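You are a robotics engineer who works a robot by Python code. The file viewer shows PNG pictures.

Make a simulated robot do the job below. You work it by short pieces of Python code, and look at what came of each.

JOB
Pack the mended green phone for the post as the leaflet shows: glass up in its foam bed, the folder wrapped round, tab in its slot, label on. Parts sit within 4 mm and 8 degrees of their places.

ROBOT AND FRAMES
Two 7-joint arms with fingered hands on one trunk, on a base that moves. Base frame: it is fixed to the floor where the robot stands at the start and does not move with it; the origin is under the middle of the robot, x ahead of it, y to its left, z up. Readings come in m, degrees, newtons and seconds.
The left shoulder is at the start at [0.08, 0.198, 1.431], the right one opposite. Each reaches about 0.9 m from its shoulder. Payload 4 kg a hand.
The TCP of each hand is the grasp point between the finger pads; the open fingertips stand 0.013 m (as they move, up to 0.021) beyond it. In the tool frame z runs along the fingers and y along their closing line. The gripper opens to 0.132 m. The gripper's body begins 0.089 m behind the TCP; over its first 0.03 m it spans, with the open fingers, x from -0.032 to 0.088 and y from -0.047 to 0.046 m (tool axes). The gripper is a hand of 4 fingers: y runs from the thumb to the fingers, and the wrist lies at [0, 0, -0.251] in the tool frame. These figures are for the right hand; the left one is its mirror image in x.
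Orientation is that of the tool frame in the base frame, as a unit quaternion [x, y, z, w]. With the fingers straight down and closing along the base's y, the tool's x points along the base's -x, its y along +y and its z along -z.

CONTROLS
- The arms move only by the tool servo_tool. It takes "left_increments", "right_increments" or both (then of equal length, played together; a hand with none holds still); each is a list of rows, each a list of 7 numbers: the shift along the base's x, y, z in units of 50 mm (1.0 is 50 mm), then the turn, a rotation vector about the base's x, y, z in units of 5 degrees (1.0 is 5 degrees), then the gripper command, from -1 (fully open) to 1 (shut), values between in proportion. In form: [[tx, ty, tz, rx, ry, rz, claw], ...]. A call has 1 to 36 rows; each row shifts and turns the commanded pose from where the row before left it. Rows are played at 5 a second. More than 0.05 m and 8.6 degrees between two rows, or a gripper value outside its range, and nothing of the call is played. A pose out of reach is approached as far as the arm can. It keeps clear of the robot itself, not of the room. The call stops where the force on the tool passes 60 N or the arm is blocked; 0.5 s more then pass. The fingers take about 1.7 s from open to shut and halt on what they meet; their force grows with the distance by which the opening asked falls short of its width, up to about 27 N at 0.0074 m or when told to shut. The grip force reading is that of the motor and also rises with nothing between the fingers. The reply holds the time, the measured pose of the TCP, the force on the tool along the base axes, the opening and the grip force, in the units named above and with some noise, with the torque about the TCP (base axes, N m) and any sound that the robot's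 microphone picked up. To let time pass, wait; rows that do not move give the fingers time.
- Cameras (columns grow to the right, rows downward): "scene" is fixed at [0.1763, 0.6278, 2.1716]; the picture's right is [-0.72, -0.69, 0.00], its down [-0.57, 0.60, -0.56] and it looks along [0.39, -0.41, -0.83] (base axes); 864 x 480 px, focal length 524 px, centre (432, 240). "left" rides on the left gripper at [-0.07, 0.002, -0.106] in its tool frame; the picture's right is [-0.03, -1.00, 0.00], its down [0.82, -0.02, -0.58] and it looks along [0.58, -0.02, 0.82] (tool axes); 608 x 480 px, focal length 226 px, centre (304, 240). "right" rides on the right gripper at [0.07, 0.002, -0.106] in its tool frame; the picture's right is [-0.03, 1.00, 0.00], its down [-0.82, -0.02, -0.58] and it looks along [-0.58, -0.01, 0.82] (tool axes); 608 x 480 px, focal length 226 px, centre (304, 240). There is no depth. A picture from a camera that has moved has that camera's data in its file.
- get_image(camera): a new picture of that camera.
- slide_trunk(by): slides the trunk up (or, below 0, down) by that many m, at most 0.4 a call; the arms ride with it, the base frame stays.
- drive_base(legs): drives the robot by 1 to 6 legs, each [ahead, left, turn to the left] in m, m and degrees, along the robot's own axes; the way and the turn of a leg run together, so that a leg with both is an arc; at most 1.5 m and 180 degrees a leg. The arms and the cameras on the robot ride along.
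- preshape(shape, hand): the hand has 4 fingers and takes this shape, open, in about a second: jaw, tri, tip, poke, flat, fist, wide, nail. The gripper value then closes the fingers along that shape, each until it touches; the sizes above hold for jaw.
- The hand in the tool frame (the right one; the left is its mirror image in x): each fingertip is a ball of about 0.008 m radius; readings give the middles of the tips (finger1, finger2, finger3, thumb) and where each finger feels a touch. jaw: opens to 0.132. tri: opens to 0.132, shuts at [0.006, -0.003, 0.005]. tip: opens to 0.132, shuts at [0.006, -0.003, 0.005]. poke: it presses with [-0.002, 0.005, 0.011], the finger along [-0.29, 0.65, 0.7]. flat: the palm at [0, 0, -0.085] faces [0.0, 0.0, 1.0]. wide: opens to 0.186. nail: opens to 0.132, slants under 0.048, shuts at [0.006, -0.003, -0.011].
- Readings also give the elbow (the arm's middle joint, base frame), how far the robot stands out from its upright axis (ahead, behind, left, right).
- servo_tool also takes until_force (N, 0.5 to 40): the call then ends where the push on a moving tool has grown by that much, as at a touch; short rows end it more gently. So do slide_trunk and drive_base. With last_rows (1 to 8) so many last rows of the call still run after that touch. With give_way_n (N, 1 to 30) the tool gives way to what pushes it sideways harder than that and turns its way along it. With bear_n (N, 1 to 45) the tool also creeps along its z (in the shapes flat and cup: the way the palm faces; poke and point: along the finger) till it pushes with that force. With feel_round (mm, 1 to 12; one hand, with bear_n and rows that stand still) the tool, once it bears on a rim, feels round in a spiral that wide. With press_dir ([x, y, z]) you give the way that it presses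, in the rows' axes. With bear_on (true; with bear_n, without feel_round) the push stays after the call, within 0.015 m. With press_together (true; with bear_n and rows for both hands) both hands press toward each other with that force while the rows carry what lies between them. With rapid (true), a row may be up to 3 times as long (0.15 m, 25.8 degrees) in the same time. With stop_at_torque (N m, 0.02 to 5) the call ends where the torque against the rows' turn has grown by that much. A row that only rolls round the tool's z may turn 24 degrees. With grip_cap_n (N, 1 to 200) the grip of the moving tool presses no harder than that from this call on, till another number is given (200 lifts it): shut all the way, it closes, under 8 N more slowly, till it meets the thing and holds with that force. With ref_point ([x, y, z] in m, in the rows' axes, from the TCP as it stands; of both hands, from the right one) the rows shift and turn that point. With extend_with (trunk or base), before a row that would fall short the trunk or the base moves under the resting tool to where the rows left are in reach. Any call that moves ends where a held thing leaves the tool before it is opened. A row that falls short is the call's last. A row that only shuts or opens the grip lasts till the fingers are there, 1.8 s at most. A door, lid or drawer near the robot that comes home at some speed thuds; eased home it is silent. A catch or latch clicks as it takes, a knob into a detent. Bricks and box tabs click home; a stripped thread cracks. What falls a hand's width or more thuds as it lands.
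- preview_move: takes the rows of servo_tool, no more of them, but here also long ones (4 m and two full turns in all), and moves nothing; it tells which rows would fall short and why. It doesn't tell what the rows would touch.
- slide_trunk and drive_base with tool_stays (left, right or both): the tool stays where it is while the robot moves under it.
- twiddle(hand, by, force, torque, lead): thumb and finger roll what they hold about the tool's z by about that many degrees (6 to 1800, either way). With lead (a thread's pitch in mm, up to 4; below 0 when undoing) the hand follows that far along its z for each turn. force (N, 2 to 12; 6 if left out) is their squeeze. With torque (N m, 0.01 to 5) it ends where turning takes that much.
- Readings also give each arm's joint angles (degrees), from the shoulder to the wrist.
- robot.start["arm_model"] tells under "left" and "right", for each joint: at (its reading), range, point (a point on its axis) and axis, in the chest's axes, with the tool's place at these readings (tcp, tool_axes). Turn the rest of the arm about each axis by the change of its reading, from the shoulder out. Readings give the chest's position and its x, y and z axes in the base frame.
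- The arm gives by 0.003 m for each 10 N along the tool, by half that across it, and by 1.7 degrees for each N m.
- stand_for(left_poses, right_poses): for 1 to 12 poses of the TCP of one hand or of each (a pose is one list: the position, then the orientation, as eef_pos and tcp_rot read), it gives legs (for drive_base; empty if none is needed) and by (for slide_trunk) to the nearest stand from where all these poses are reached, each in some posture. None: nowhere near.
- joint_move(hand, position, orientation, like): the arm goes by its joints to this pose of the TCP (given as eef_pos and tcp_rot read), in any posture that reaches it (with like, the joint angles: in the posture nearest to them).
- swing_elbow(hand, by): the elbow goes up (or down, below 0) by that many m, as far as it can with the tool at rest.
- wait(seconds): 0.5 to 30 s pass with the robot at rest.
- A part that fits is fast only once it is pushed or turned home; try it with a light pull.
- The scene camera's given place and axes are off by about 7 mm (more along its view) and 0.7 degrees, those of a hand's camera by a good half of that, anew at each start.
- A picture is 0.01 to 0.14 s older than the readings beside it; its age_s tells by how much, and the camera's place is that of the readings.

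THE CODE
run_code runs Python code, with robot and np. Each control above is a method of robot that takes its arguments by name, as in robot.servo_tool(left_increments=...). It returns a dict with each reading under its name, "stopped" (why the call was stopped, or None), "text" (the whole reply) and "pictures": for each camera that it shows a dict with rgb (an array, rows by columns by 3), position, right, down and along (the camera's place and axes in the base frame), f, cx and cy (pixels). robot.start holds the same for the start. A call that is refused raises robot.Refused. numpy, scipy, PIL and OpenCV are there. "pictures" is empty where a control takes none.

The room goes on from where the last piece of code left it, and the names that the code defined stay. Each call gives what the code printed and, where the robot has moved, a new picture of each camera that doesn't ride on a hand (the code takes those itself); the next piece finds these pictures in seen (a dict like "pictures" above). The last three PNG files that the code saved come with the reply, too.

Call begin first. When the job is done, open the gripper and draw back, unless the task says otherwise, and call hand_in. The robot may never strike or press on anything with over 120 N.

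Request:
begin()

```text
The code runs in /workdir/runs/start0.
t: 0.0
left_eef_pos: [0.3449, 0.1785, 0.9866]
left_tcp_rot: [0.0, 1.0, 0.0, -0.001]
left_force: [0.0, -0.1, -0.3]
left_moment: [0.0, 0.02, -0.02]
left_grip_width: 0.1319
left_grip_force: 0.0
left_shape: jaw
left_fingertips: [[-0.0182, 0.0739, 0.0048], [0.0175, 0.074, 0.0043], [0.0185, -0.0737, 0.0054], [-0.0187, -0.0738, 0.004]]
left_joint angles: [-4.2, -48.4, 68.0, 89.5, 125.9, 140.2, -139.9]
left_elbow: [0.046, 0.2013, 1.1741]
right_eef_pos: [0.3536, -0.1607, 1.0768]
right_tcp_rot: [-0.001, 1.0, 0.0, 0.001]
right_force: [0.4, -0.6, -0.3]
right_moment: [-0.02, 0.02, 0.0]
right_grip_width: 0.1319
right_grip_force: 0.0
right_shape: jaw
right_fingertips: [[0.0176, 0.0738, 0.0052], [-0.0183, 0.0742, 0.0051], [-0.0183, -0.0744, 0.0056], [0.0175, -0.0737, 0.0049]]
right_joint angles: [-7.8, -54.8, 90.1, 82.7, 105.8, 163.9, 23.6]
right_elbow: [0.0668, -0.1998, 1.2186]
trunk travel left (down, up): [-0.84, 0.0]
robot x, y, heading: [-0.0013, -0.0002, -0.1]
stands out: [0.44, 0.275, 0.275, 0.275]
chest position: [-0.0001, -0.001, 1.43]
chest axes: [[1.0, 0.0, -0.0007], [0.0, 1.0, 0.0], [0.0007, 0.0, 1.0]]
at 0 s; pictures: scene
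```

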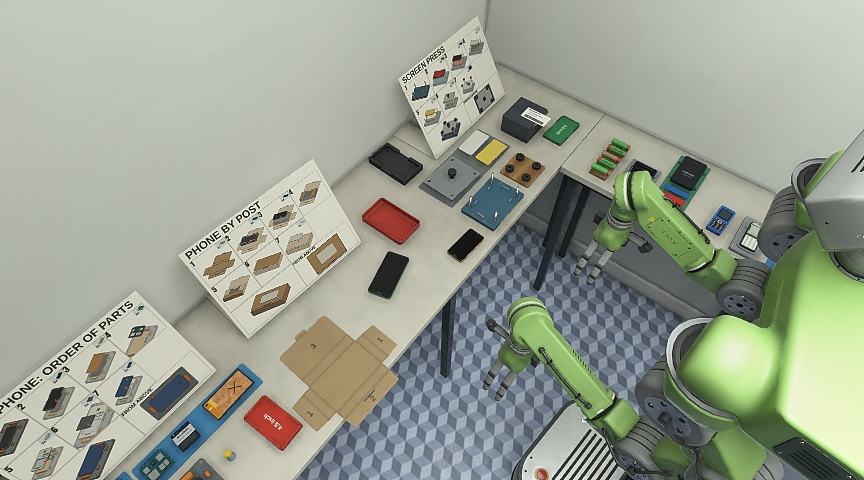

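```python
from PIL import Image
import os, json
print(os.getcwd())
s=robot.start
print(s.keys())
p=s['pictures']['scene']
print({k:v for k,v in p.items() if k!='rgb'})
def save(rgb,name,scale=1,box=None):
    im=Image.fromarray(np.asarray(rgb).astype(np.uint8))
    if box: im=im.crop(box)
    if scale!=1: im=im.resize((int(im.width*scale),int(im.height*scale)),Image.LANCZOS)
    im.save(name)
save(p['rgb'],'a.png',3,(160,130,600,460))
L=robot.get_image(camera='left');R=robot.get_image(camera='right')
print(L.keys())
save(L['pictures']['left']['rgb'],'l.png',1.5);save(R['pictures']['right']['rgb'],'r.png',1.5)
print(s['arm_model'])
```

```text
/workdir/runs/start0
dict_keys(['stopped', 'text', 't', 'left_eef_pos', 'left_tcp_rot', 'left_force', 'left_moment', 'left_grip_width', 'left_grip_force', 'left_shape', 'left_fingertips', 'left_joint angles', 'left_elbow', 'right_eef_pos', 'right_tcp_rot', 'right_force', 'right_moment', 'right_grip_width', 'right_grip_force', 'right_shape', 'right_fingertips', 'right_joint angles', 'right_elbow', 'trunk travel left (down, up)', 'robot x, y, heading', 'stands out', 'chest position', 'chest axes', 'pictures', 'arm_model'])
{'position': array([0.1763, 0.6278, 2.1716]), 'right': array([-0.7221, -0.6918,  0.    ]), 'down': array([-0.5721,  0.5972, -0.5622]), 'along': array([ 0.3889, -0.4059, -0.827 ]), 'f': 523.9, 'cx': 432.0, 'cy': 240.0, 'age_s': 0.048}
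dict_keys(['stopped', 'text', 'taken', 'pictures'])
{'left': {'at': [-4.18, -48.41, 68.01, 89.47, 125.9, 140.24, -139.93], 'range': [[-107.0, 107.0], [-66.0, 124.0], [-26.0, 95.0], [2.0, 147.0], [-164.0, 164.0], [-164.0, 164.0], [-172.0, 172.0]], 'point': [[0.0789, 0.1975, 0.1002], [0.079, 0.1975, 0.0002], [-0.0462, 0.2067, -0.1114], [0.0439, 0.2001, -0.2574], [0.1477, 0.1925, -0.2595], [0.3432, 0.1782, -0.1915], [0.3433, 0.1782, -0.2615]], 'axis': [[-0.0007, 0.0, 1.0], [-0.0729, -0.9973, -0.0001], [-0.0729, -0.9973, -0.0001], [-0.0729, -0.9973, -0.0001], [-0.9423, 0.0689, -0.3275], [-0.6634, 0.5576, 0.499], [-0.0013, 0.0006, 1.0]], 'slides': [False, False, False, False, False, False, False], 'tcp': [0.3435, 0.1781, -0.4429], 'tool_axes': [[-1.0, -0.0001, -0.0013], [-0.0001, 1.0, -0.0006], [0.0013, -0.0006, -1.0]]}, 'right': {'at': [-7.78, -54.81, 90.14, 82.72, 105.82, 163.87, 23.59], 'range': [[-107.0, 107.0], [-66.0, 124.0], [-26.0, 95.0], [2.0, 147.0], [-164.0, 164.0], [-164.0, 164.0], [-172.0, 172.0]], 'point': [[0.0789, -0.1976, 0.1002], [0.079, -0.1976, 0.0002], [-0.057, -0.2161, -0.0967], [0.0685, -0.199, -0.2128], [0.1706, -0.1851, -0.1986], [0.352, -0.1603, -0.1009], [0.352, -0.1603, -0.1709]], 'axis': [[0.0007, 0.0, -1.0], [0.1353, -0.9908, 0.0001], [0.1353, -0.9908, 0.0001], [0.1353, -0.9908, 0.0001], [0.8742, 0.1194, 0.4707], [0.7939, 0.3466, -0.4996], [0.0007, 0.0, -1.0]], 'slides': [False, False, False, False, False, False, False], 'tcp': [0.3522, -0.1603, -0.3523], 'tool_axes': [[-1.0, 0.0, -0.0007], [0.0, 1.0, 0.0], [0.0007, 0.0, -1.0]]}}
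at 0 s; pictures: a.png, l.png, r.png
```

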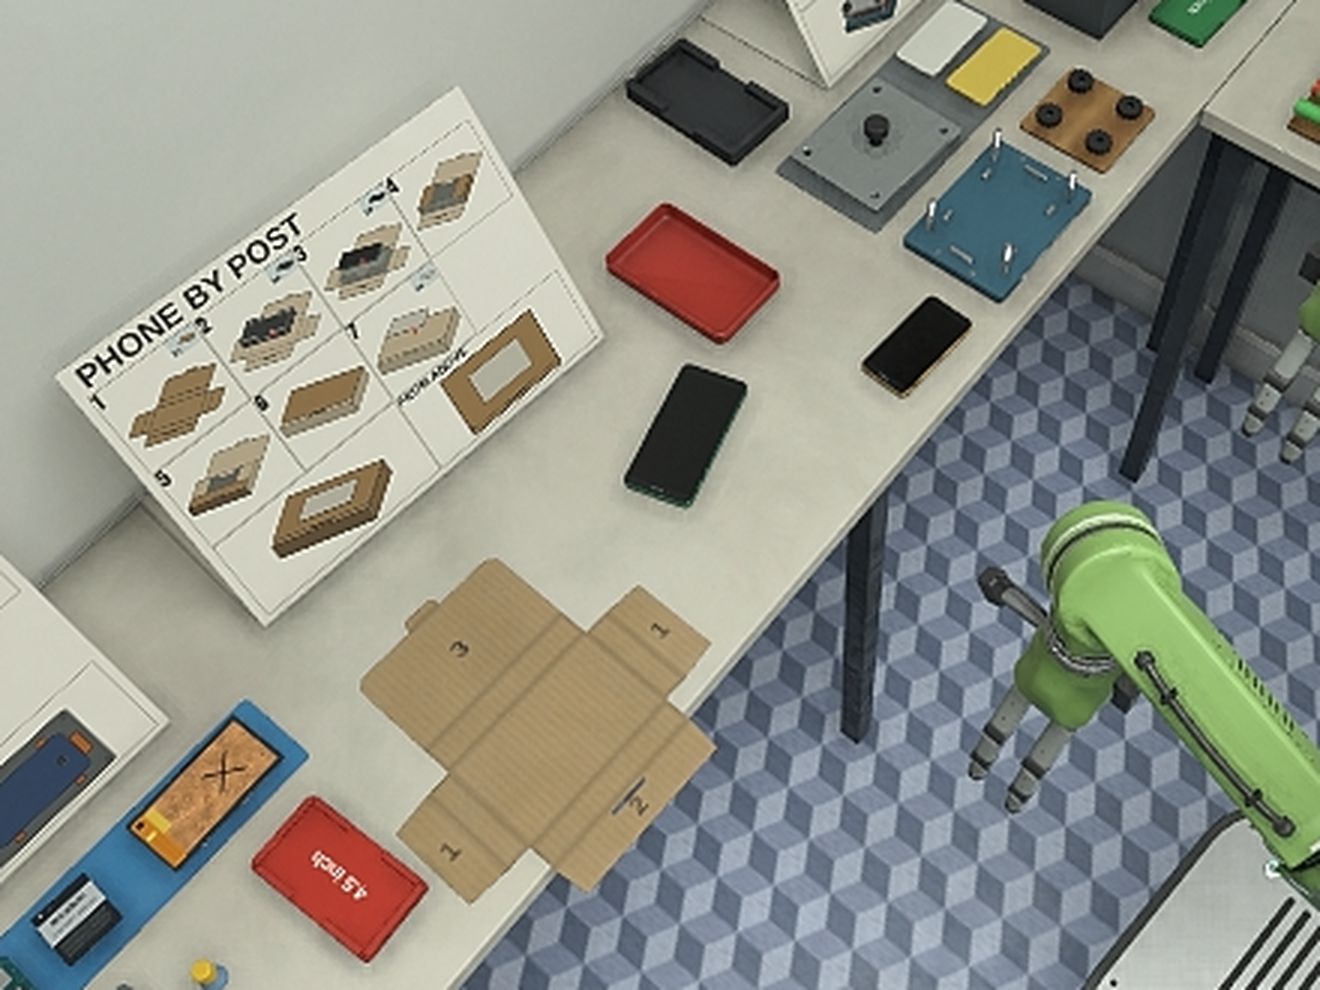

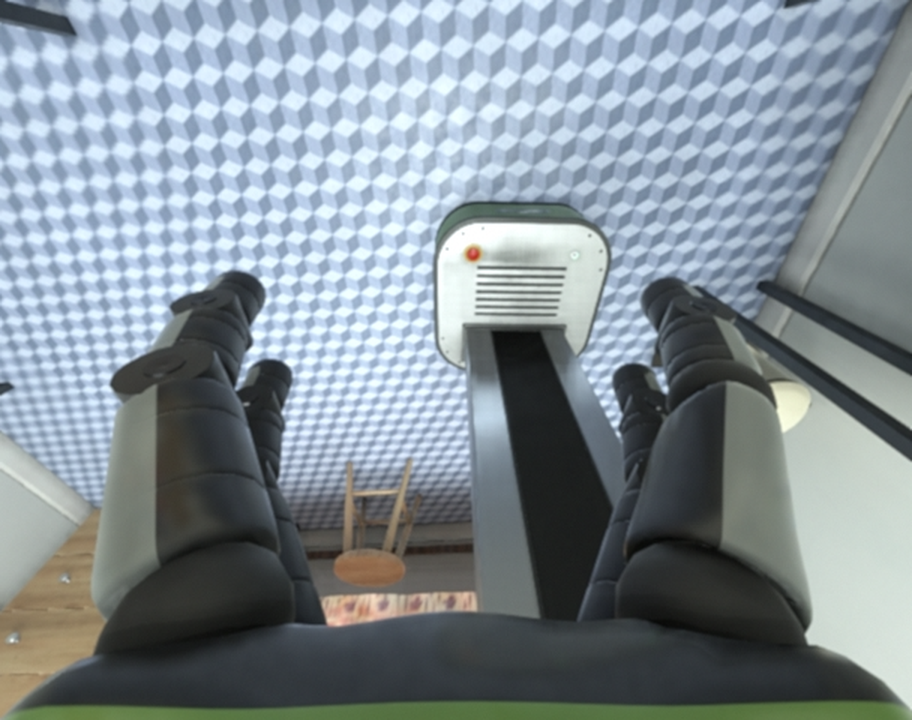

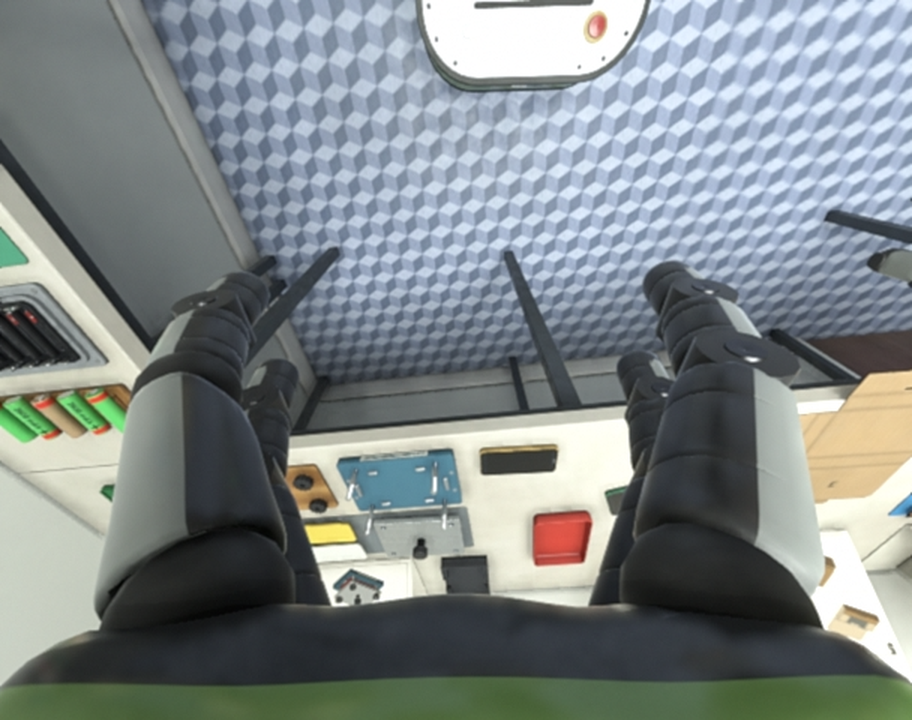

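```python
from scipy.spatial.transform import Rotation as Rot
import cv2
np.set_printoptions(precision=4,suppress=True,linewidth=150)
def ray(c,u,v):
    d=np.array(c['along'])+np.array(c['right'])*(u-c['cx'])/c['f']+np.array(c['down'])*(v-c['cy'])/c['f']
    return np.array(c['position']),d/np.linalg.norm(d)
def onz(c,u,v,z):
    o,d=ray(c,u,v); return o+d*(z-o[2])/d[2]
def proj(c,P):
    d=np.array(P)-np.array(c['position']); z=d@np.array(c['along'])
    return np.array([c['cx']+c['f']*(d@np.array(c['right']))/z,c['cy']+c['f']*(d@np.array(c['down']))/z])
def tri(obs):
    A=np.zeros((3,3));b=np.zeros(3)
    for c,u,v in obs:
        o,d=ray(c,u,v);M=np.eye(3)-np.outer(d,d);A+=M;b+=M@o
    P=np.linalg.solve(A,b)
    return P,[float(np.linalg.norm(proj(c,P)-[u,v]).round(1)) for c,u,v in obs]
S0=p; R0=R['pictures']['right']
def sc(x,y): return (160+x/3,130+y/3)
print(tri([(S0,*sc(917,345)),(R0,519/1.5,460/1.5)]))
print(tri([(S0,*sc(692,272)),(R0,561/1.5,538/1.5)]))
print(tri([(S0,*sc(876,125)),(R0,420/1.5,553/1.5)]))
save(p['rgb'],'a.png',6,(170,150,370,345))
save(p['rgb'],'b.png',6,(350,60,610,240))
```

```text
(array([ 0.7087, -0.0749,  0.8525]), [0.7, 1.0])
(array([0.9355, 0.0217, 0.8566]), [1.0, 1.1])
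(array([ 0.9188, -0.2406,  0.8868]), [0.4, 0.4])
at 0 s; pictures: a.png, b.png
```

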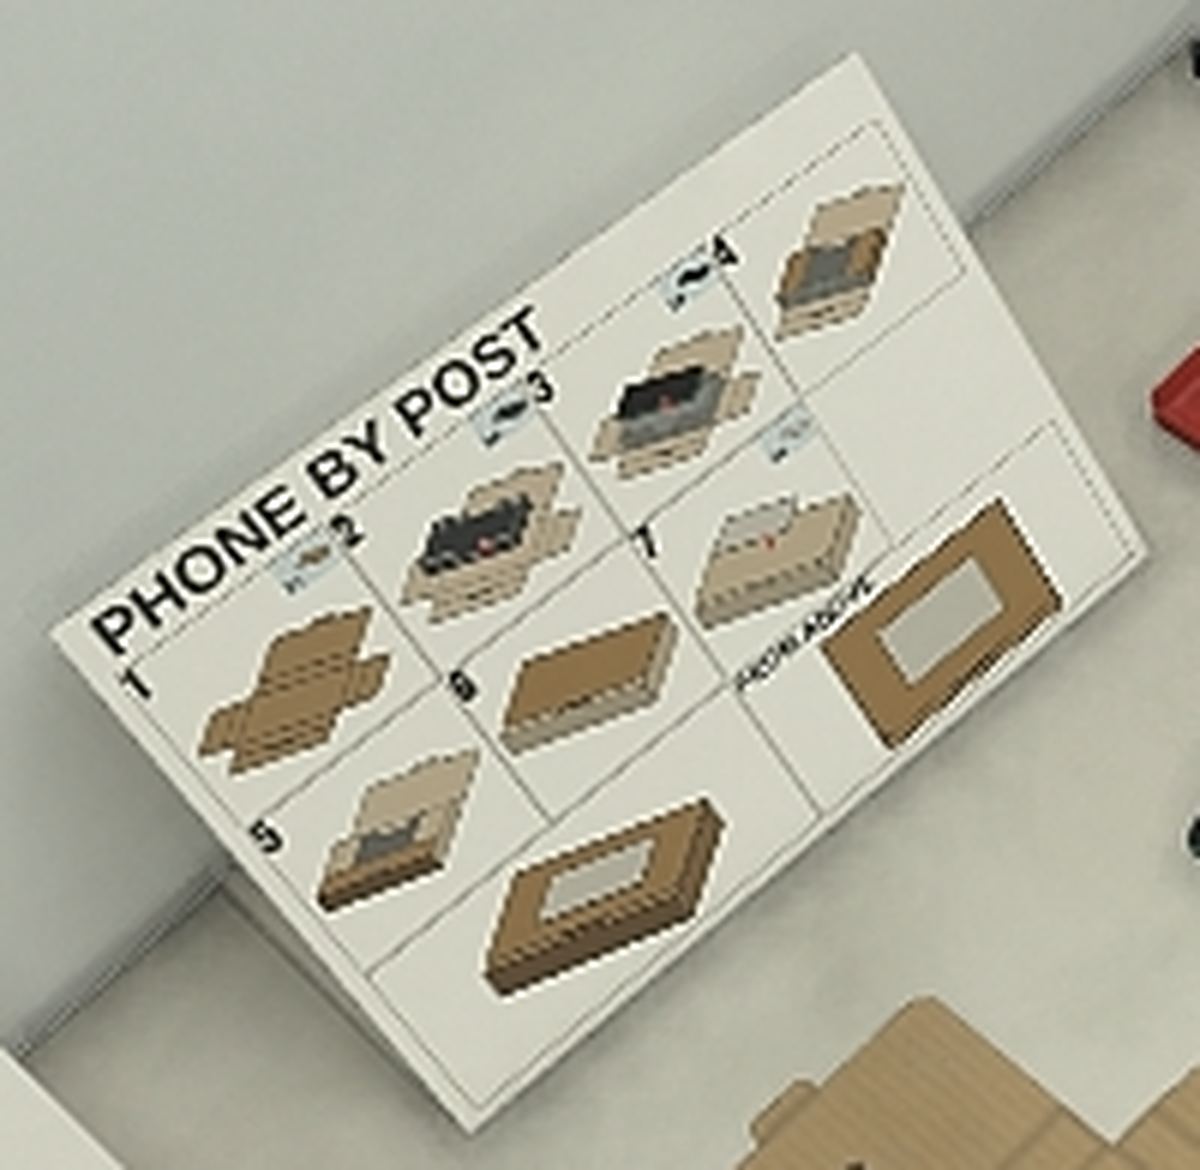

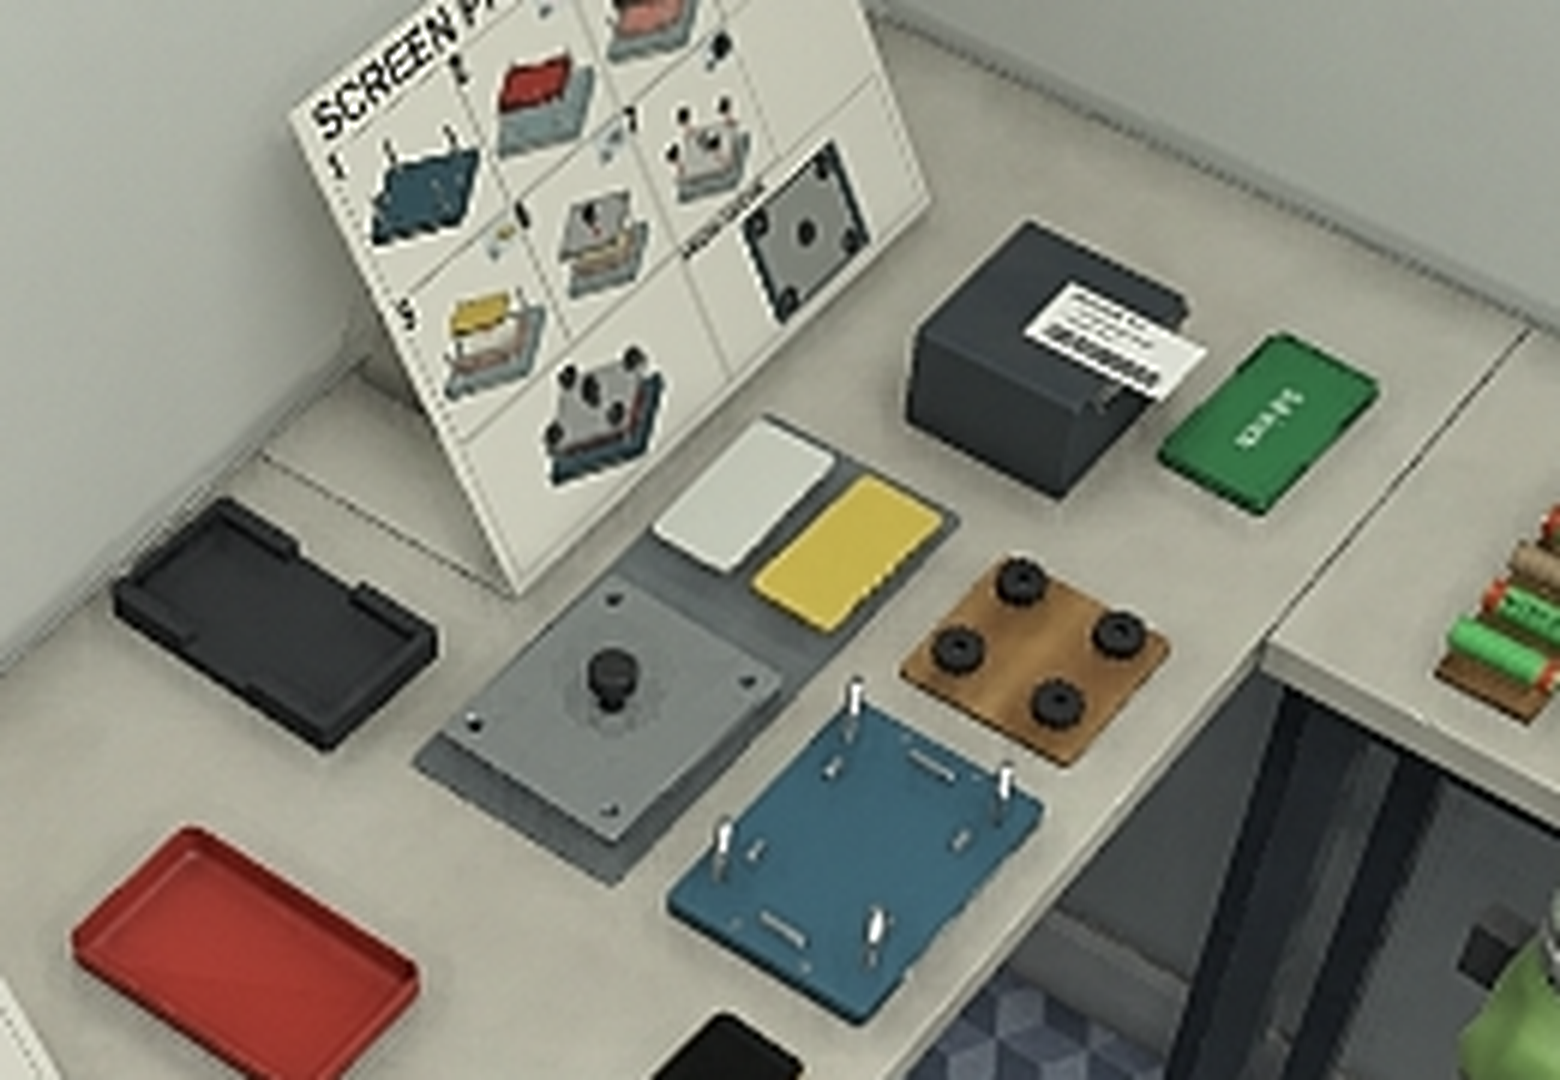

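```python
from PIL import ImageDraw
def ortho(c,z,xr,yr,res,name=None,grid=0.05,marks=None):
    # image: up = +x, left = +y
    xs=np.arange(xr[1],xr[0],-res); ys=np.arange(yr[1],yr[0],-res)
    X,Y=np.meshgrid(xs,ys,indexing='ij')
    D=np.stack([X,Y,np.full_like(X,z)],-1)-np.array(c['position'])
    zz=D@np.array(c['along'])
    U=c['cx']+c['f']*(D@np.array(c['right']))/zz; V=c['cy']+c['f']*(D@np.array(c['down']))/zz
    U[zz<=0]=-10
    im=cv2.remap(np.asarray(c['rgb']).astype(np.uint8),(U-0.5).astype(np.float32),(V-0.5).astype(np.float32),cv2.INTER_CUBIC)
    I=Image.fromarray(im)
    if grid:
        d=ImageDraw.Draw(I,'RGBA')
        for x in np.arange(np.ceil(xr[0]/grid)*grid,xr[1],grid):
            r=(xr[1]-x)/res; d.line([(0,r),(I.width,r)],fill=(0,255,255,70)); d.text((2,r),'%.3f'%x,fill=(255,0,0,255))
        for y in np.arange(np.ceil(yr[0]/grid)*grid,yr[1],grid):
            r=(yr[1]-y)/res; d.line([(r,0),(r,I.height)],fill=(0,255,255,70)); d.text((r+2,2),'%.3f'%y,fill=(255,0,0,255))
    if marks is not None:
        d=ImageDraw.Draw(I,'RGBA')
        for m in marks:
            u=(yr[1]-m[1])/res;v=(xr[1]-m[0])/res
            d.line([(u-5,v),(u+5,v)],fill=(255,0,255,255));d.line([(u,v-5),(u,v+5)],fill=(255,0,255,255))
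    if name: I.save(name)
    return im
ortho(S0,0.845,(0.45,1.35),(-0.9,0.9),0.0012,'a.png',0.1);
```

```text
at 0 s; pictures: a.png
```

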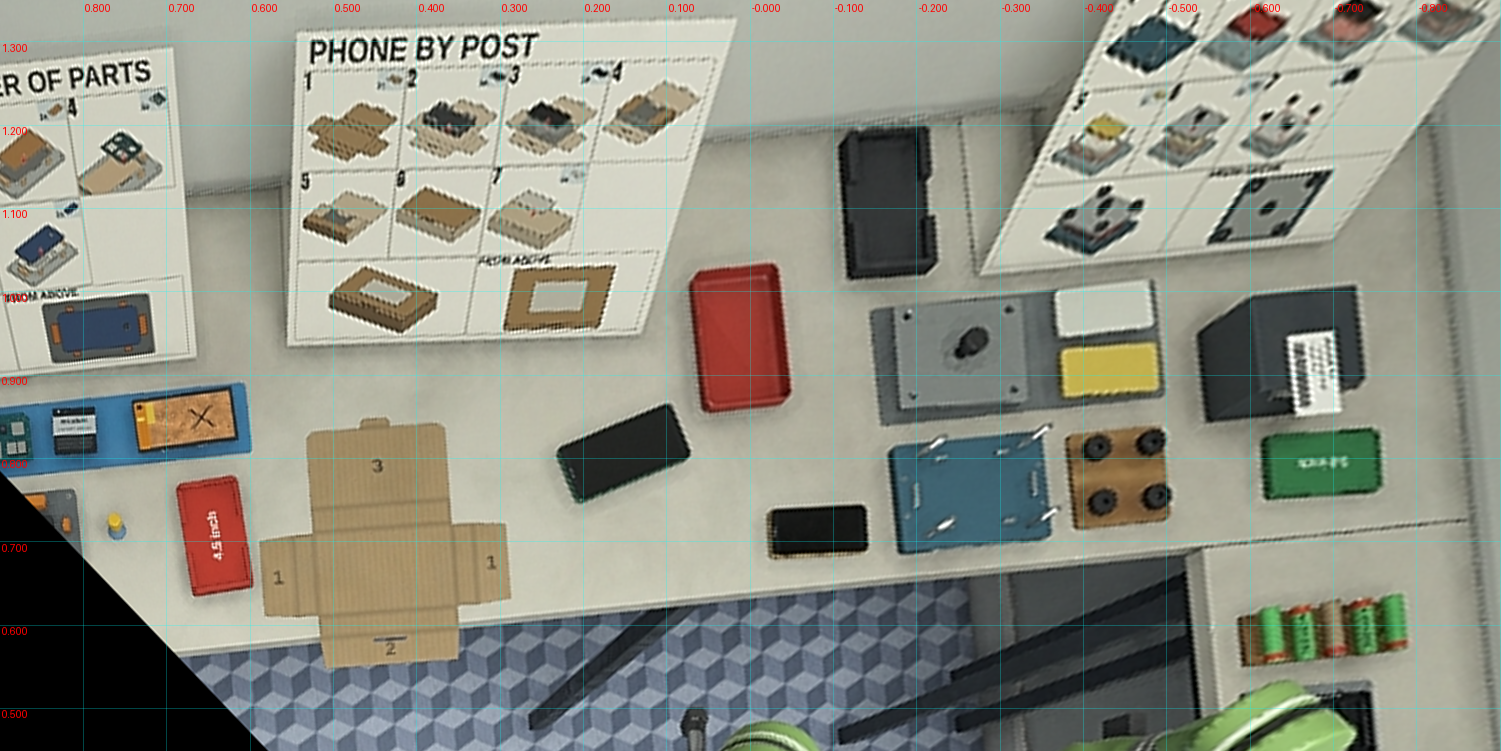

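```python
ST={'last':robot.start}
G={'left':-1.0,'right':-1.0}
def upd(r):
    if 'left_eef_pos' in r: ST['last']=r
    return r
def pos(h): return np.array(ST['last'][h+'_eef_pos'],float)
def rot(h): return Rot.from_quat(ST['last'][h+'_tcp_rot'])
RD=Rot.from_quat([0,1,0,0])
TH=6.1
def Rz(a): return Rot.from_euler('z',a,degrees=True)
def Rx(a): return Rot.from_euler('x',a,degrees=True)
def Ry(a): return Rot.from_euler('y',a,degrees=True)
def brief(r,hs=('left','right')):
    for h in hs:
        e=(Rot.from_quat(r[h+'_tcp_rot'])*RD.inv()).as_euler('xyz',degrees=True)
        print(h,np.array(r[h+'_eef_pos']),'rpy',e.round(1),'F',r[h+'_force'],'w',r[h+'_grip_width'],'gf',r[h+'_grip_force'])
    if r.get('stopped'): print('STOPPED:',r['stopped'])
    for l in r['text'].split('\n'):
        k=l.split(':')[0]
        if not(k.startswith('left_') or k.startswith('right_') or k in('t','trunk travel left (down, up)','robot x, y, heading','stands out','chest position','chest axes')): print('  >',l)
def rows_to(p0,r0,p1,r1,g,step=0.03,astep=6,n=None):
    dp=np.array(p1)-p0; dr=(r1*r0.inv()).as_rotvec(degrees=True)
    if n is None: n=int(max(1,np.ceil(np.linalg.norm(dp)/step),np.ceil(np.linalg.norm(dr)/astep)))
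    return [list(dp/n/0.05)+list(dr/n/5)+[g] for i in range(n)]
def play(h,rows,**kw):
    r=None
    for i in range(0,len(rows),36):
        r=upd(robot.servo_tool(**{h+'_increments':[[float(x) for x in w] for w in rows[i:i+36]]},**kw))
        if r['stopped']: break
    return r
def move(h,p=None,r=None,g=None,step=0.03,astep=6,quiet=False,n=None,**kw):
    if g is not None: G[h]=g
    p=pos(h) if p is None else np.array(p,float); r=rot(h) if r is None else r
    res=play(h,rows_to(pos(h),rot(h),p,r,G[h],step,astep,n),**kw)
    if not quiet or res['stopped']: brief(res,(h,))
    return res
def prev(h,p,r):
    rows=rows_to(pos(h),rot(h),p,r,G[h],0.1,20)
    x=robot.preview_move(**{h+'_increments':[[float(a) for a in w] for w in rows]}); print(x['text']); return x
def img(h):
    return robot.get_image(camera=h)['pictures'][h]
def pose(p,r): return [float(x) for x in list(p)+list(r.as_quat())]
def base(): 
    return np.array(ST['last']['robot x, y, heading'],float)
def drive_to(x,y,th,**kw):
    b=base(); d=Rz(-b[2]).apply([x-b[0],y-b[1],0])
    legs=[]
    if np.hypot(d[0],d[1])>0.002: legs.append([float(d[0]),float(d[1]),0])
    if abs(th-b[2])>0.3: legs.append([0,0,float(th-b[2])])
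    r=upd(robot.drive_base(legs=legs,**kw)); print('base',r['robot x, y, heading'],r['stopped']); return r
move('left',[0.345,0.2,1.15]);move('right',[0.35,-0.18,1.15])
r=drive_to(0.12,0.45,TH); brief(r)
print(r['text'])
```

```text
left [0.344  0.1919 1.0919] rpy [-0.2 -0.2 -0.1] F [0.5, -0.2, -0.3] w 0.1319 gf 0.0
  > left hand out of reach, approached as far as the arm can: row 4 (row 4: joint 3, 6 at its end (1 is at the shoulder); short by 0.004 m and 0.0 degrees)
  > left joints allow a turn about the tool's z of: [10.0, -330.0]
right [ 0.3537 -0.1654  1.0915] rpy [ 0.1 -0.6 -0.1] F [0.6, -0.4, 0.1] w 0.1319 gf 0.0
  > right hand out of reach, approached as far as the arm can: row 1 (row 1: joint 3, 6 at its end (1 is at the shoulder); short by 0.011 m and 0.0 degrees)
  > right joints allow a turn about the tool's z of: [150.0, -190.0]
base [0.1214, 0.4537, 6.1] None
left [0.4423 0.6807 1.0907] rpy [-0.1 -0.2  6. ] F [-0.7, 0.0, 0.1] w 0.1319 gf 0.0
right [0.488  0.3272 1.0908] rpy [ 0.1 -0.5  6. ] F [0.1, -0.7, 0.2] w 0.1319 gf 0.1
t: 5.8
left_eef_pos: [0.4423, 0.6807, 1.0907]
left_tcp_rot: [-0.052, 0.999, -0.001, 0.002]
left_force: [-0.7, 0.0, 0.1]
left_moment: [0.01, 0.06, -0.06]
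left_grip_width: 0.1319
left_grip_force: 0.0
left_shape: jaw
left_fingertips: [[-0.0182, 0.0739, 0.0048], [0.0175, 0.074, 0.0043], [0.0185, -0.0737, 0.0054], [-0.0187, -0.0738, 0.004]]
left_joint angles: [-1.1, -61.6, 95.8, 83.6, 107.4, 162.3, -161.5]
left_elbow: [0.1547, 0.656, 1.2312]
right_eef_pos: [0.488, 0.3272, 1.0908]
right_tcp_rot: [-0.052, 0.999, 0.001, 0.004]
right_force: [0.1, -0.7, 0.2]
right_moment: [0.01, -0.01, 0.02]
right_grip_width: 0.1319
right_grip_force: 0.1
right_shape: jaw
right_fingertips: [[0.0176, 0.0738, 0.0052], [-0.0183, 0.0742, 0.0051], [-0.0183, -0.0744, 0.0056], [0.0175, -0.0737, 0.0049]]
right_joint angles: [-6.8, -57.6, 94.3, 82.0, 104.9, 164.9, 21.7]
right_elbow: [0.2096, 0.2652, 1.2272]
trunk travel left (down, up): [-0.841, -0.001]
robot x, y, heading: [0.1214, 0.4537, 6.1]
stands out: [0.439, 0.275, 0.275, 0.275]
chest position: [0.1208, 0.4547, 1.4315]
chest axes: [[0.9946, 0.104, -0.0005], [-0.104, 0.9946, 0.001], [0.0006, -0.0009, 1.0]]
at 6 s; pictures: scene
```

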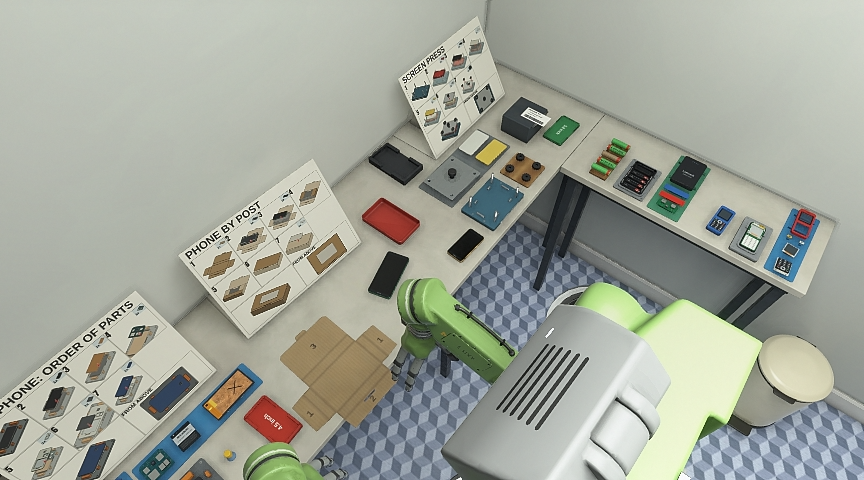

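```python
def Rt(yaw=0,pitch=0,roll=0):
    # yaw about the vertical relative to the bench; pitch>0: fingers point ahead (bench x); roll>0: fingers point to the left
    return Rz(TH)*Ry(-pitch)*Rx(roll)*Rz(yaw)*RD
move('right',[0.76,0.35,1.06],Rt(0,20))
c=img('right'); R1=c
def up(c,name,scale=2,box=None,flip=True):
    im=Image.fromarray(np.asarray(c['rgb']).astype(np.uint8))
    if box: im=im.crop(box)
    im=im.resize((int(im.width*scale),int(im.height*scale)),Image.BICUBIC)
    if flip: im=im.rotate(180)
    im.save(name)
up(c,'a.png',2.2)
```

```text
right [0.7613 0.3503 1.0596] rpy [ -0.  -19.8   6.2] F [0.0, 0.3, -0.7] w 0.1319 gf 0.1
  > right joints allow a turn about the tool's z of: [120.0, -230.0]
at 8 s; pictures: scene, a.png
```

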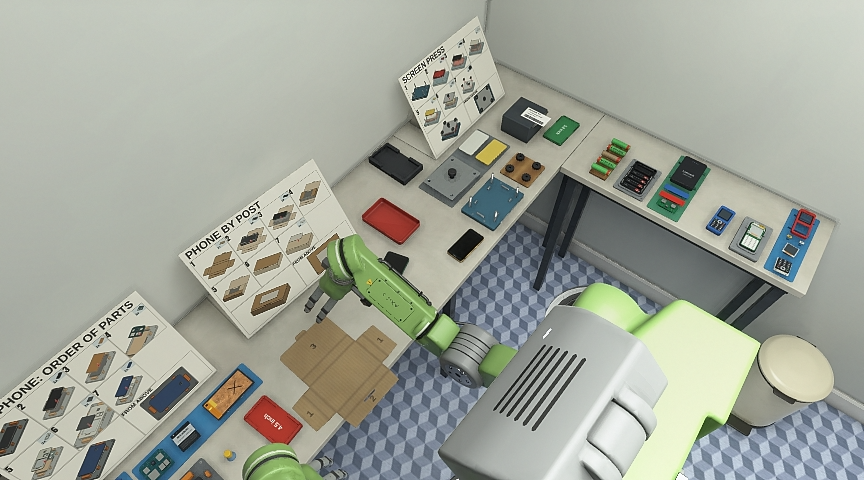

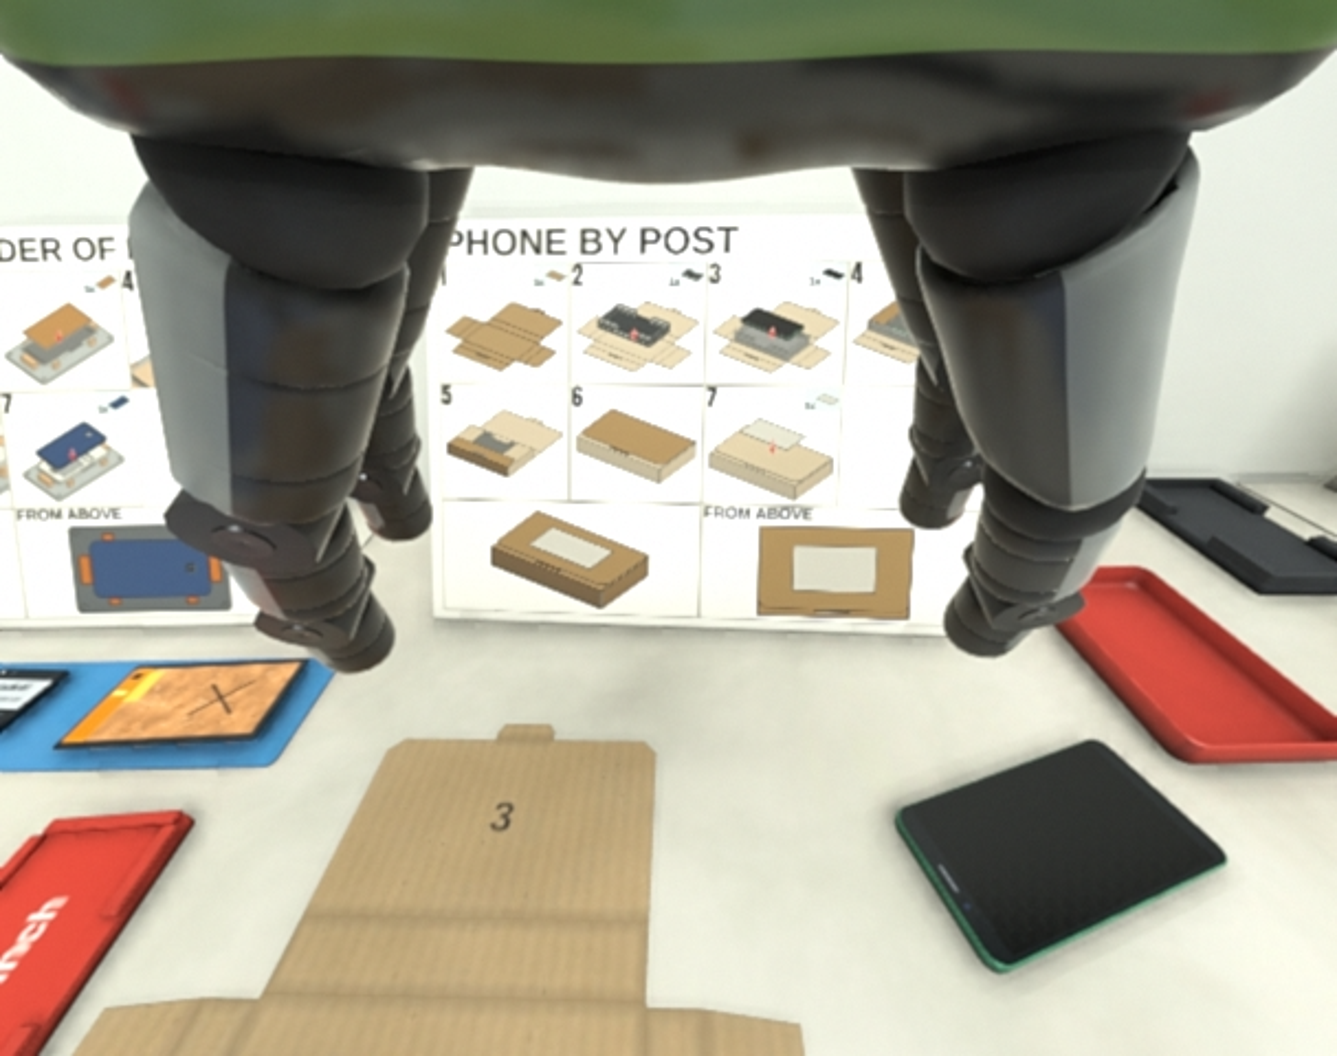

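```python
def fl(x,y,s=2.2): return (608-x/s,480-y/s)
def sa(x,y): return (170+x/6,150+y/6)
print('bl',tri([(S0,*sa(470,1132)),(R1,*fl(435,618))]))
print('5',tri([(S0,*sa(265,835)),(R1,*fl(446,396))]))
print('3',tri([(S0,*sa(541,385)),(R1,*fl(714,274))]))
print('7',tri([(S0,*sa(647,545)),(R1,*fl(711,398))]))
print('T',tri([(S0,*sa(528,330)),(R1,*fl(727,240))]))
print(R1['position'])
```

```text
bl (array([0.9313, 0.5562, 0.8513]), [0.4, 0.7])
5 (array([1.0191, 0.5459, 1.0036]), [0.4, 0.6])
3 (array([1.0679, 0.3436, 1.0818]), [0.0, 0.0])
7 (array([1.0235, 0.3429, 1.0039]), [0.3, 0.6])
T (array([1.0795, 0.3352, 1.1025]), [0.0, 0.1])
[0.6608 0.3418 1.1376]
at 8 s; pictures: none, as the robot has not moved
```

```python
CAM={'right':np.array([0.07,0.002,-0.106]),'left':np.array([-0.07,0.002,-0.106])}
nrm=Rz(2).apply([-0.866,0,0.5])
def look_leaf(P,d=0.19):
    r=Rz(2-TH)*Rt(0,25)
    cp=np.array(P)+nrm*d
    move('right',cp-r.apply(CAM['right']),r)
    return img('right')
c=look_leaf([1.035,0.44,1.03]); up(c,'a.png',4,(150,120,460,400)); LA=c
c=look_leaf([1.04,0.24,1.03]); up(c,'b.png',4,(150,120,460,400)); LB=c
c=look_leaf([0.985,0.33,0.935],0.21); up(c,'c.png',3,(50,120,560,400)); LC=c
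```

```text
right [0.9397 0.4222 1.0604] rpy [  0.  -23.9   2.6] F [-0.6, 0.6, 0.2] w 0.1319 gf 0.0
  > right hand out of reach, approached as far as the arm can: row 7 (row 7: the arm is stretched; short by 0.014 m and 0.0 degrees)
  > right joints allow a turn about the tool's z of: [90.0, -250.0]
right [0.9515 0.3681 1.0609] rpy [ -0.  -24.6   2.8] F [-0.3, -1.0, 0.6] w 0.1319 gf 0.1
  > right hand out of reach, approached as far as the arm can: row 3 (row 3: the arm is stretched; short by 0.029 m and 0.0 degrees)
  > right joints allow a turn about the tool's z of: [90.0, -250.0]
right [0.9083 0.3269 0.9733] rpy [  0.4 -24.8   1.6] F [-0.1, -0.8, 0.4] w 0.1319 gf 0.1
  > right joints allow a turn about the tool's z of: [100.0, -240.0]
at 14 s; pictures: scene, a.png, b.png, c.png
```

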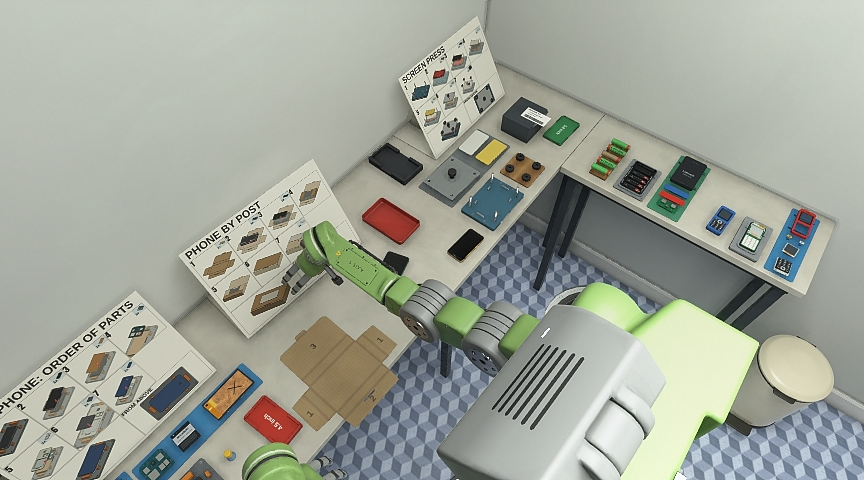

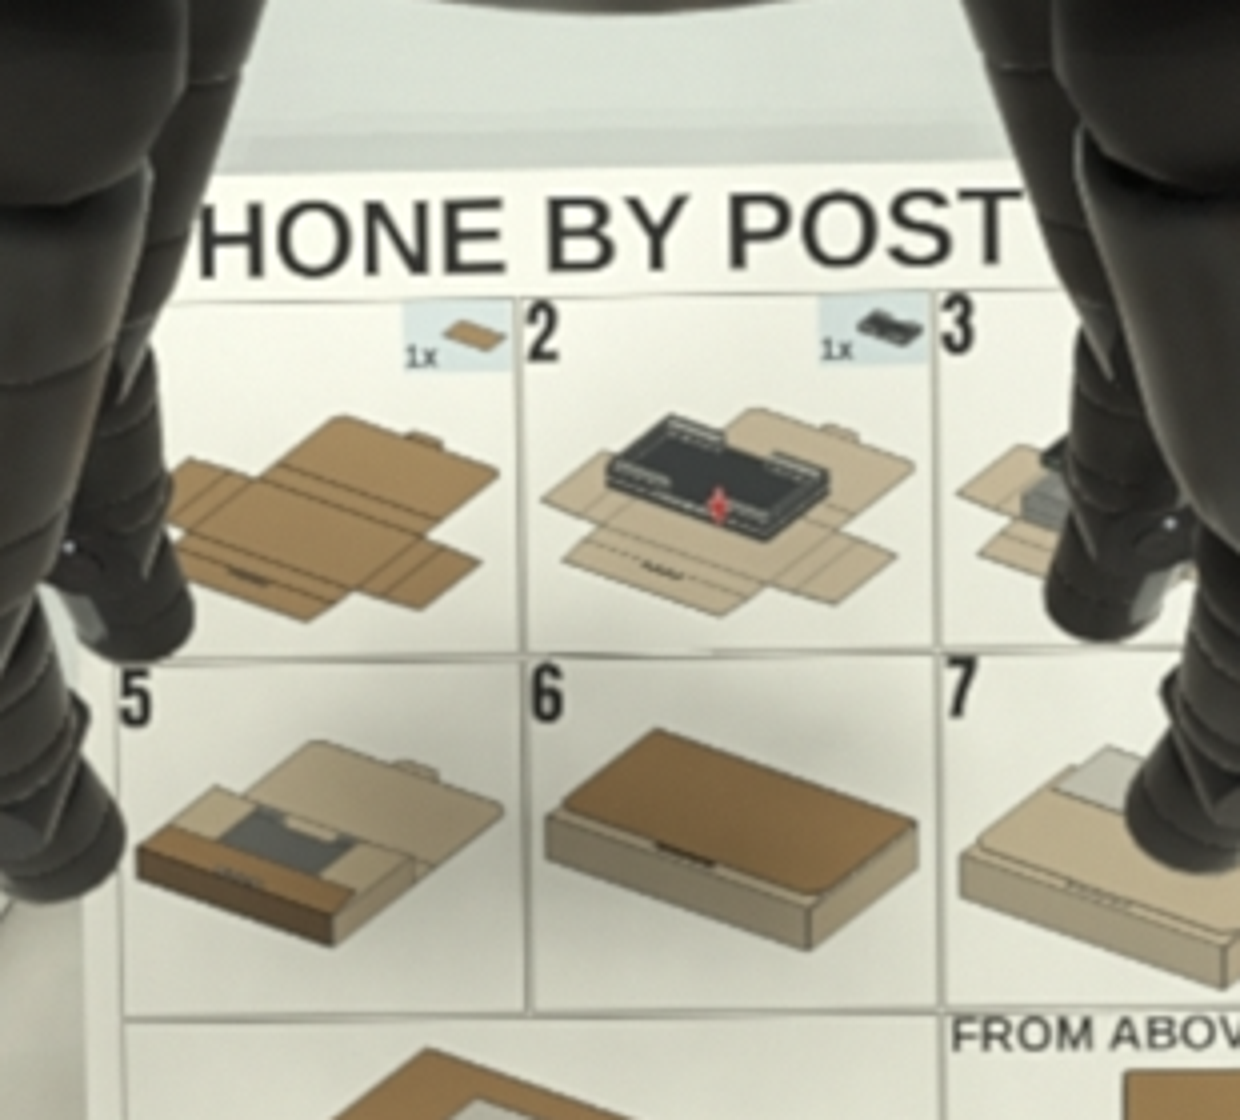

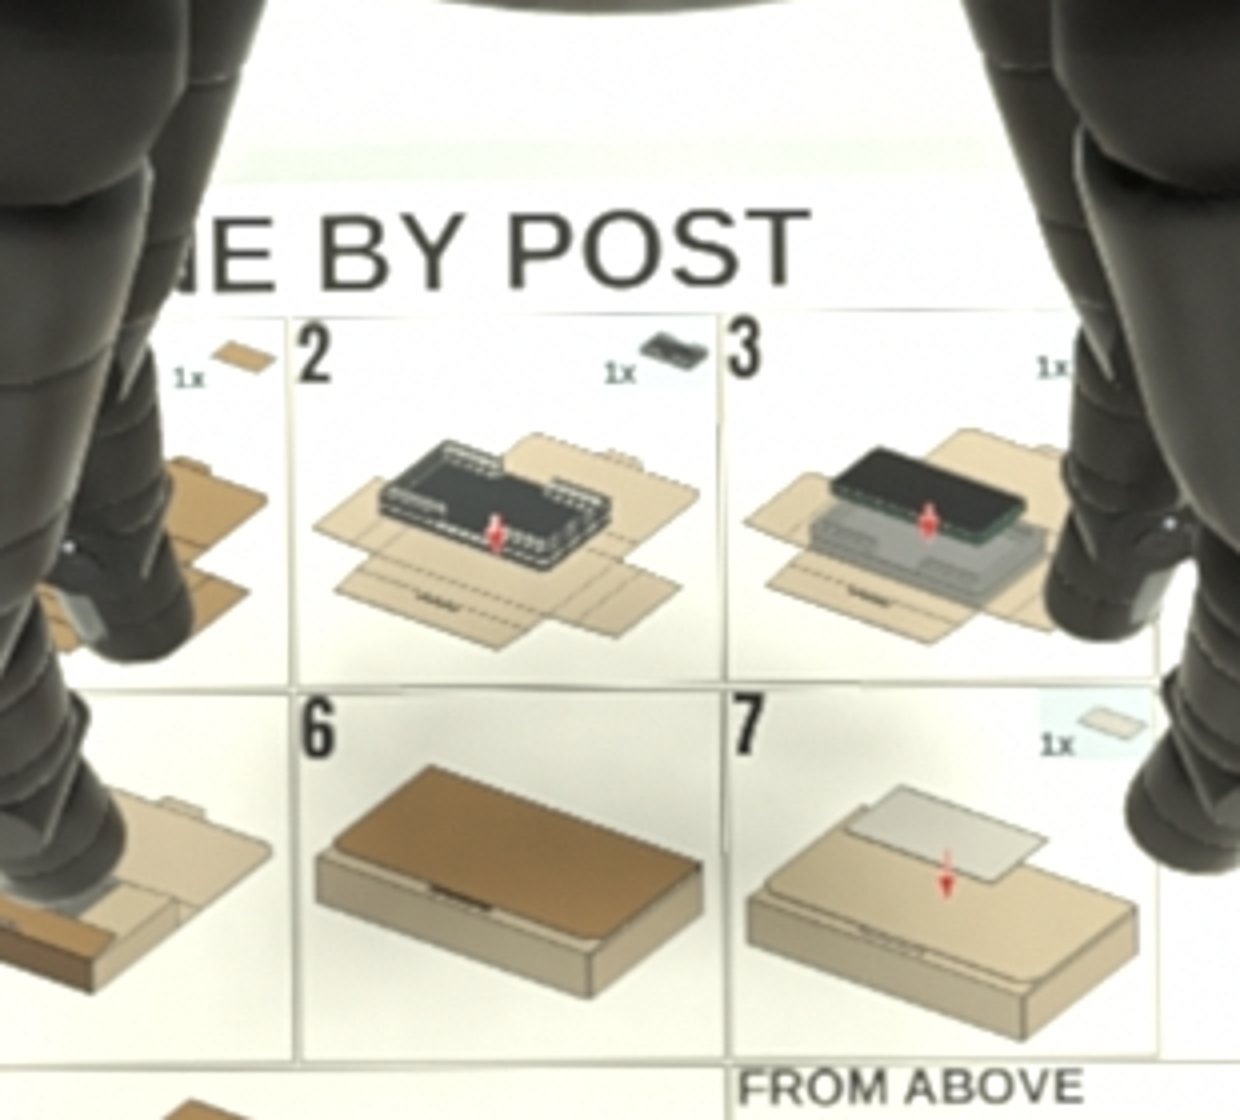

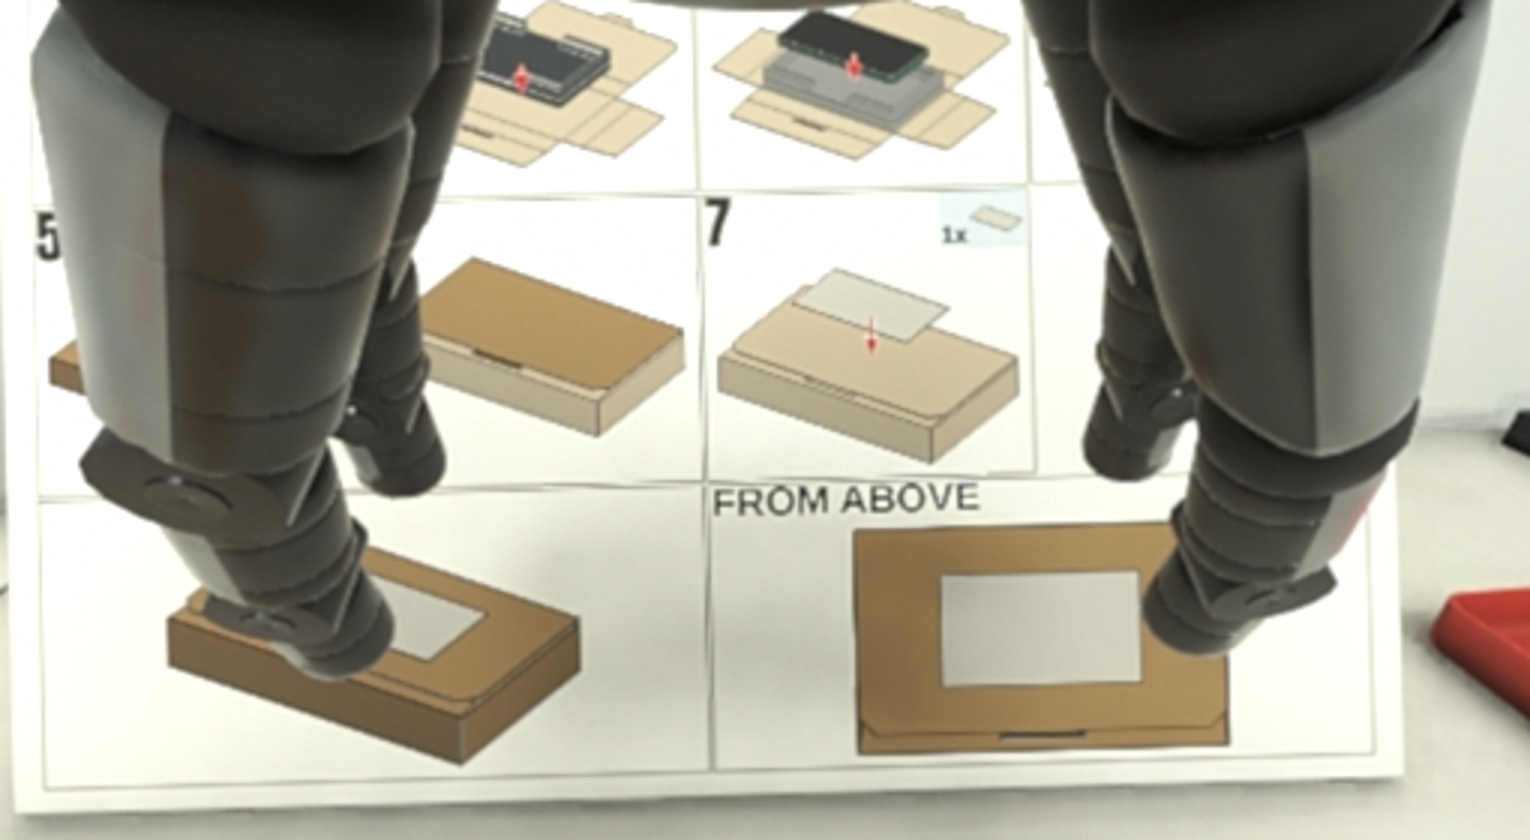

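```python
c=look_leaf([1.0,0.22,0.96],0.22); up(c,'a.png',4,(150,150,460,430)); LD=c
move('right',[0.74,0.40,1.04],Rt(0,0))
move('right',[0.62,0.44,1.0],Rt(0,-15))
c=img('right'); F1=c; up(c,'b.png',2.2)
ortho(c,0.847,(0.52,0.9),(0.25,0.65),0.0004,'c.png',0.05);
```

```text
right [0.9163 0.2158 1.0042] rpy [ -0.1 -25.1   1.9] F [0.5, -0.9, -0.5] w 0.1319 gf 0.0
  > right joints allow a turn about the tool's z of: [110.0, -230.0]
right [0.7428 0.4007 1.0393] rpy [-0.  -0.1  6.5] F [0.2, 0.0, -0.3] w 0.1319 gf 0.0
  > right joints allow a turn about the tool's z of: [130.0, -230.0]
right [0.6175 0.4376 1.0018] rpy [-0.2 14.6  6. ] F [-0.2, 0.0, 0.1] w 0.1319 gf 0.0
  > right joints allow a turn about the tool's z of: [140.0, -230.0]
at 19 s; pictures: scene, a.png, b.png, c.png
```

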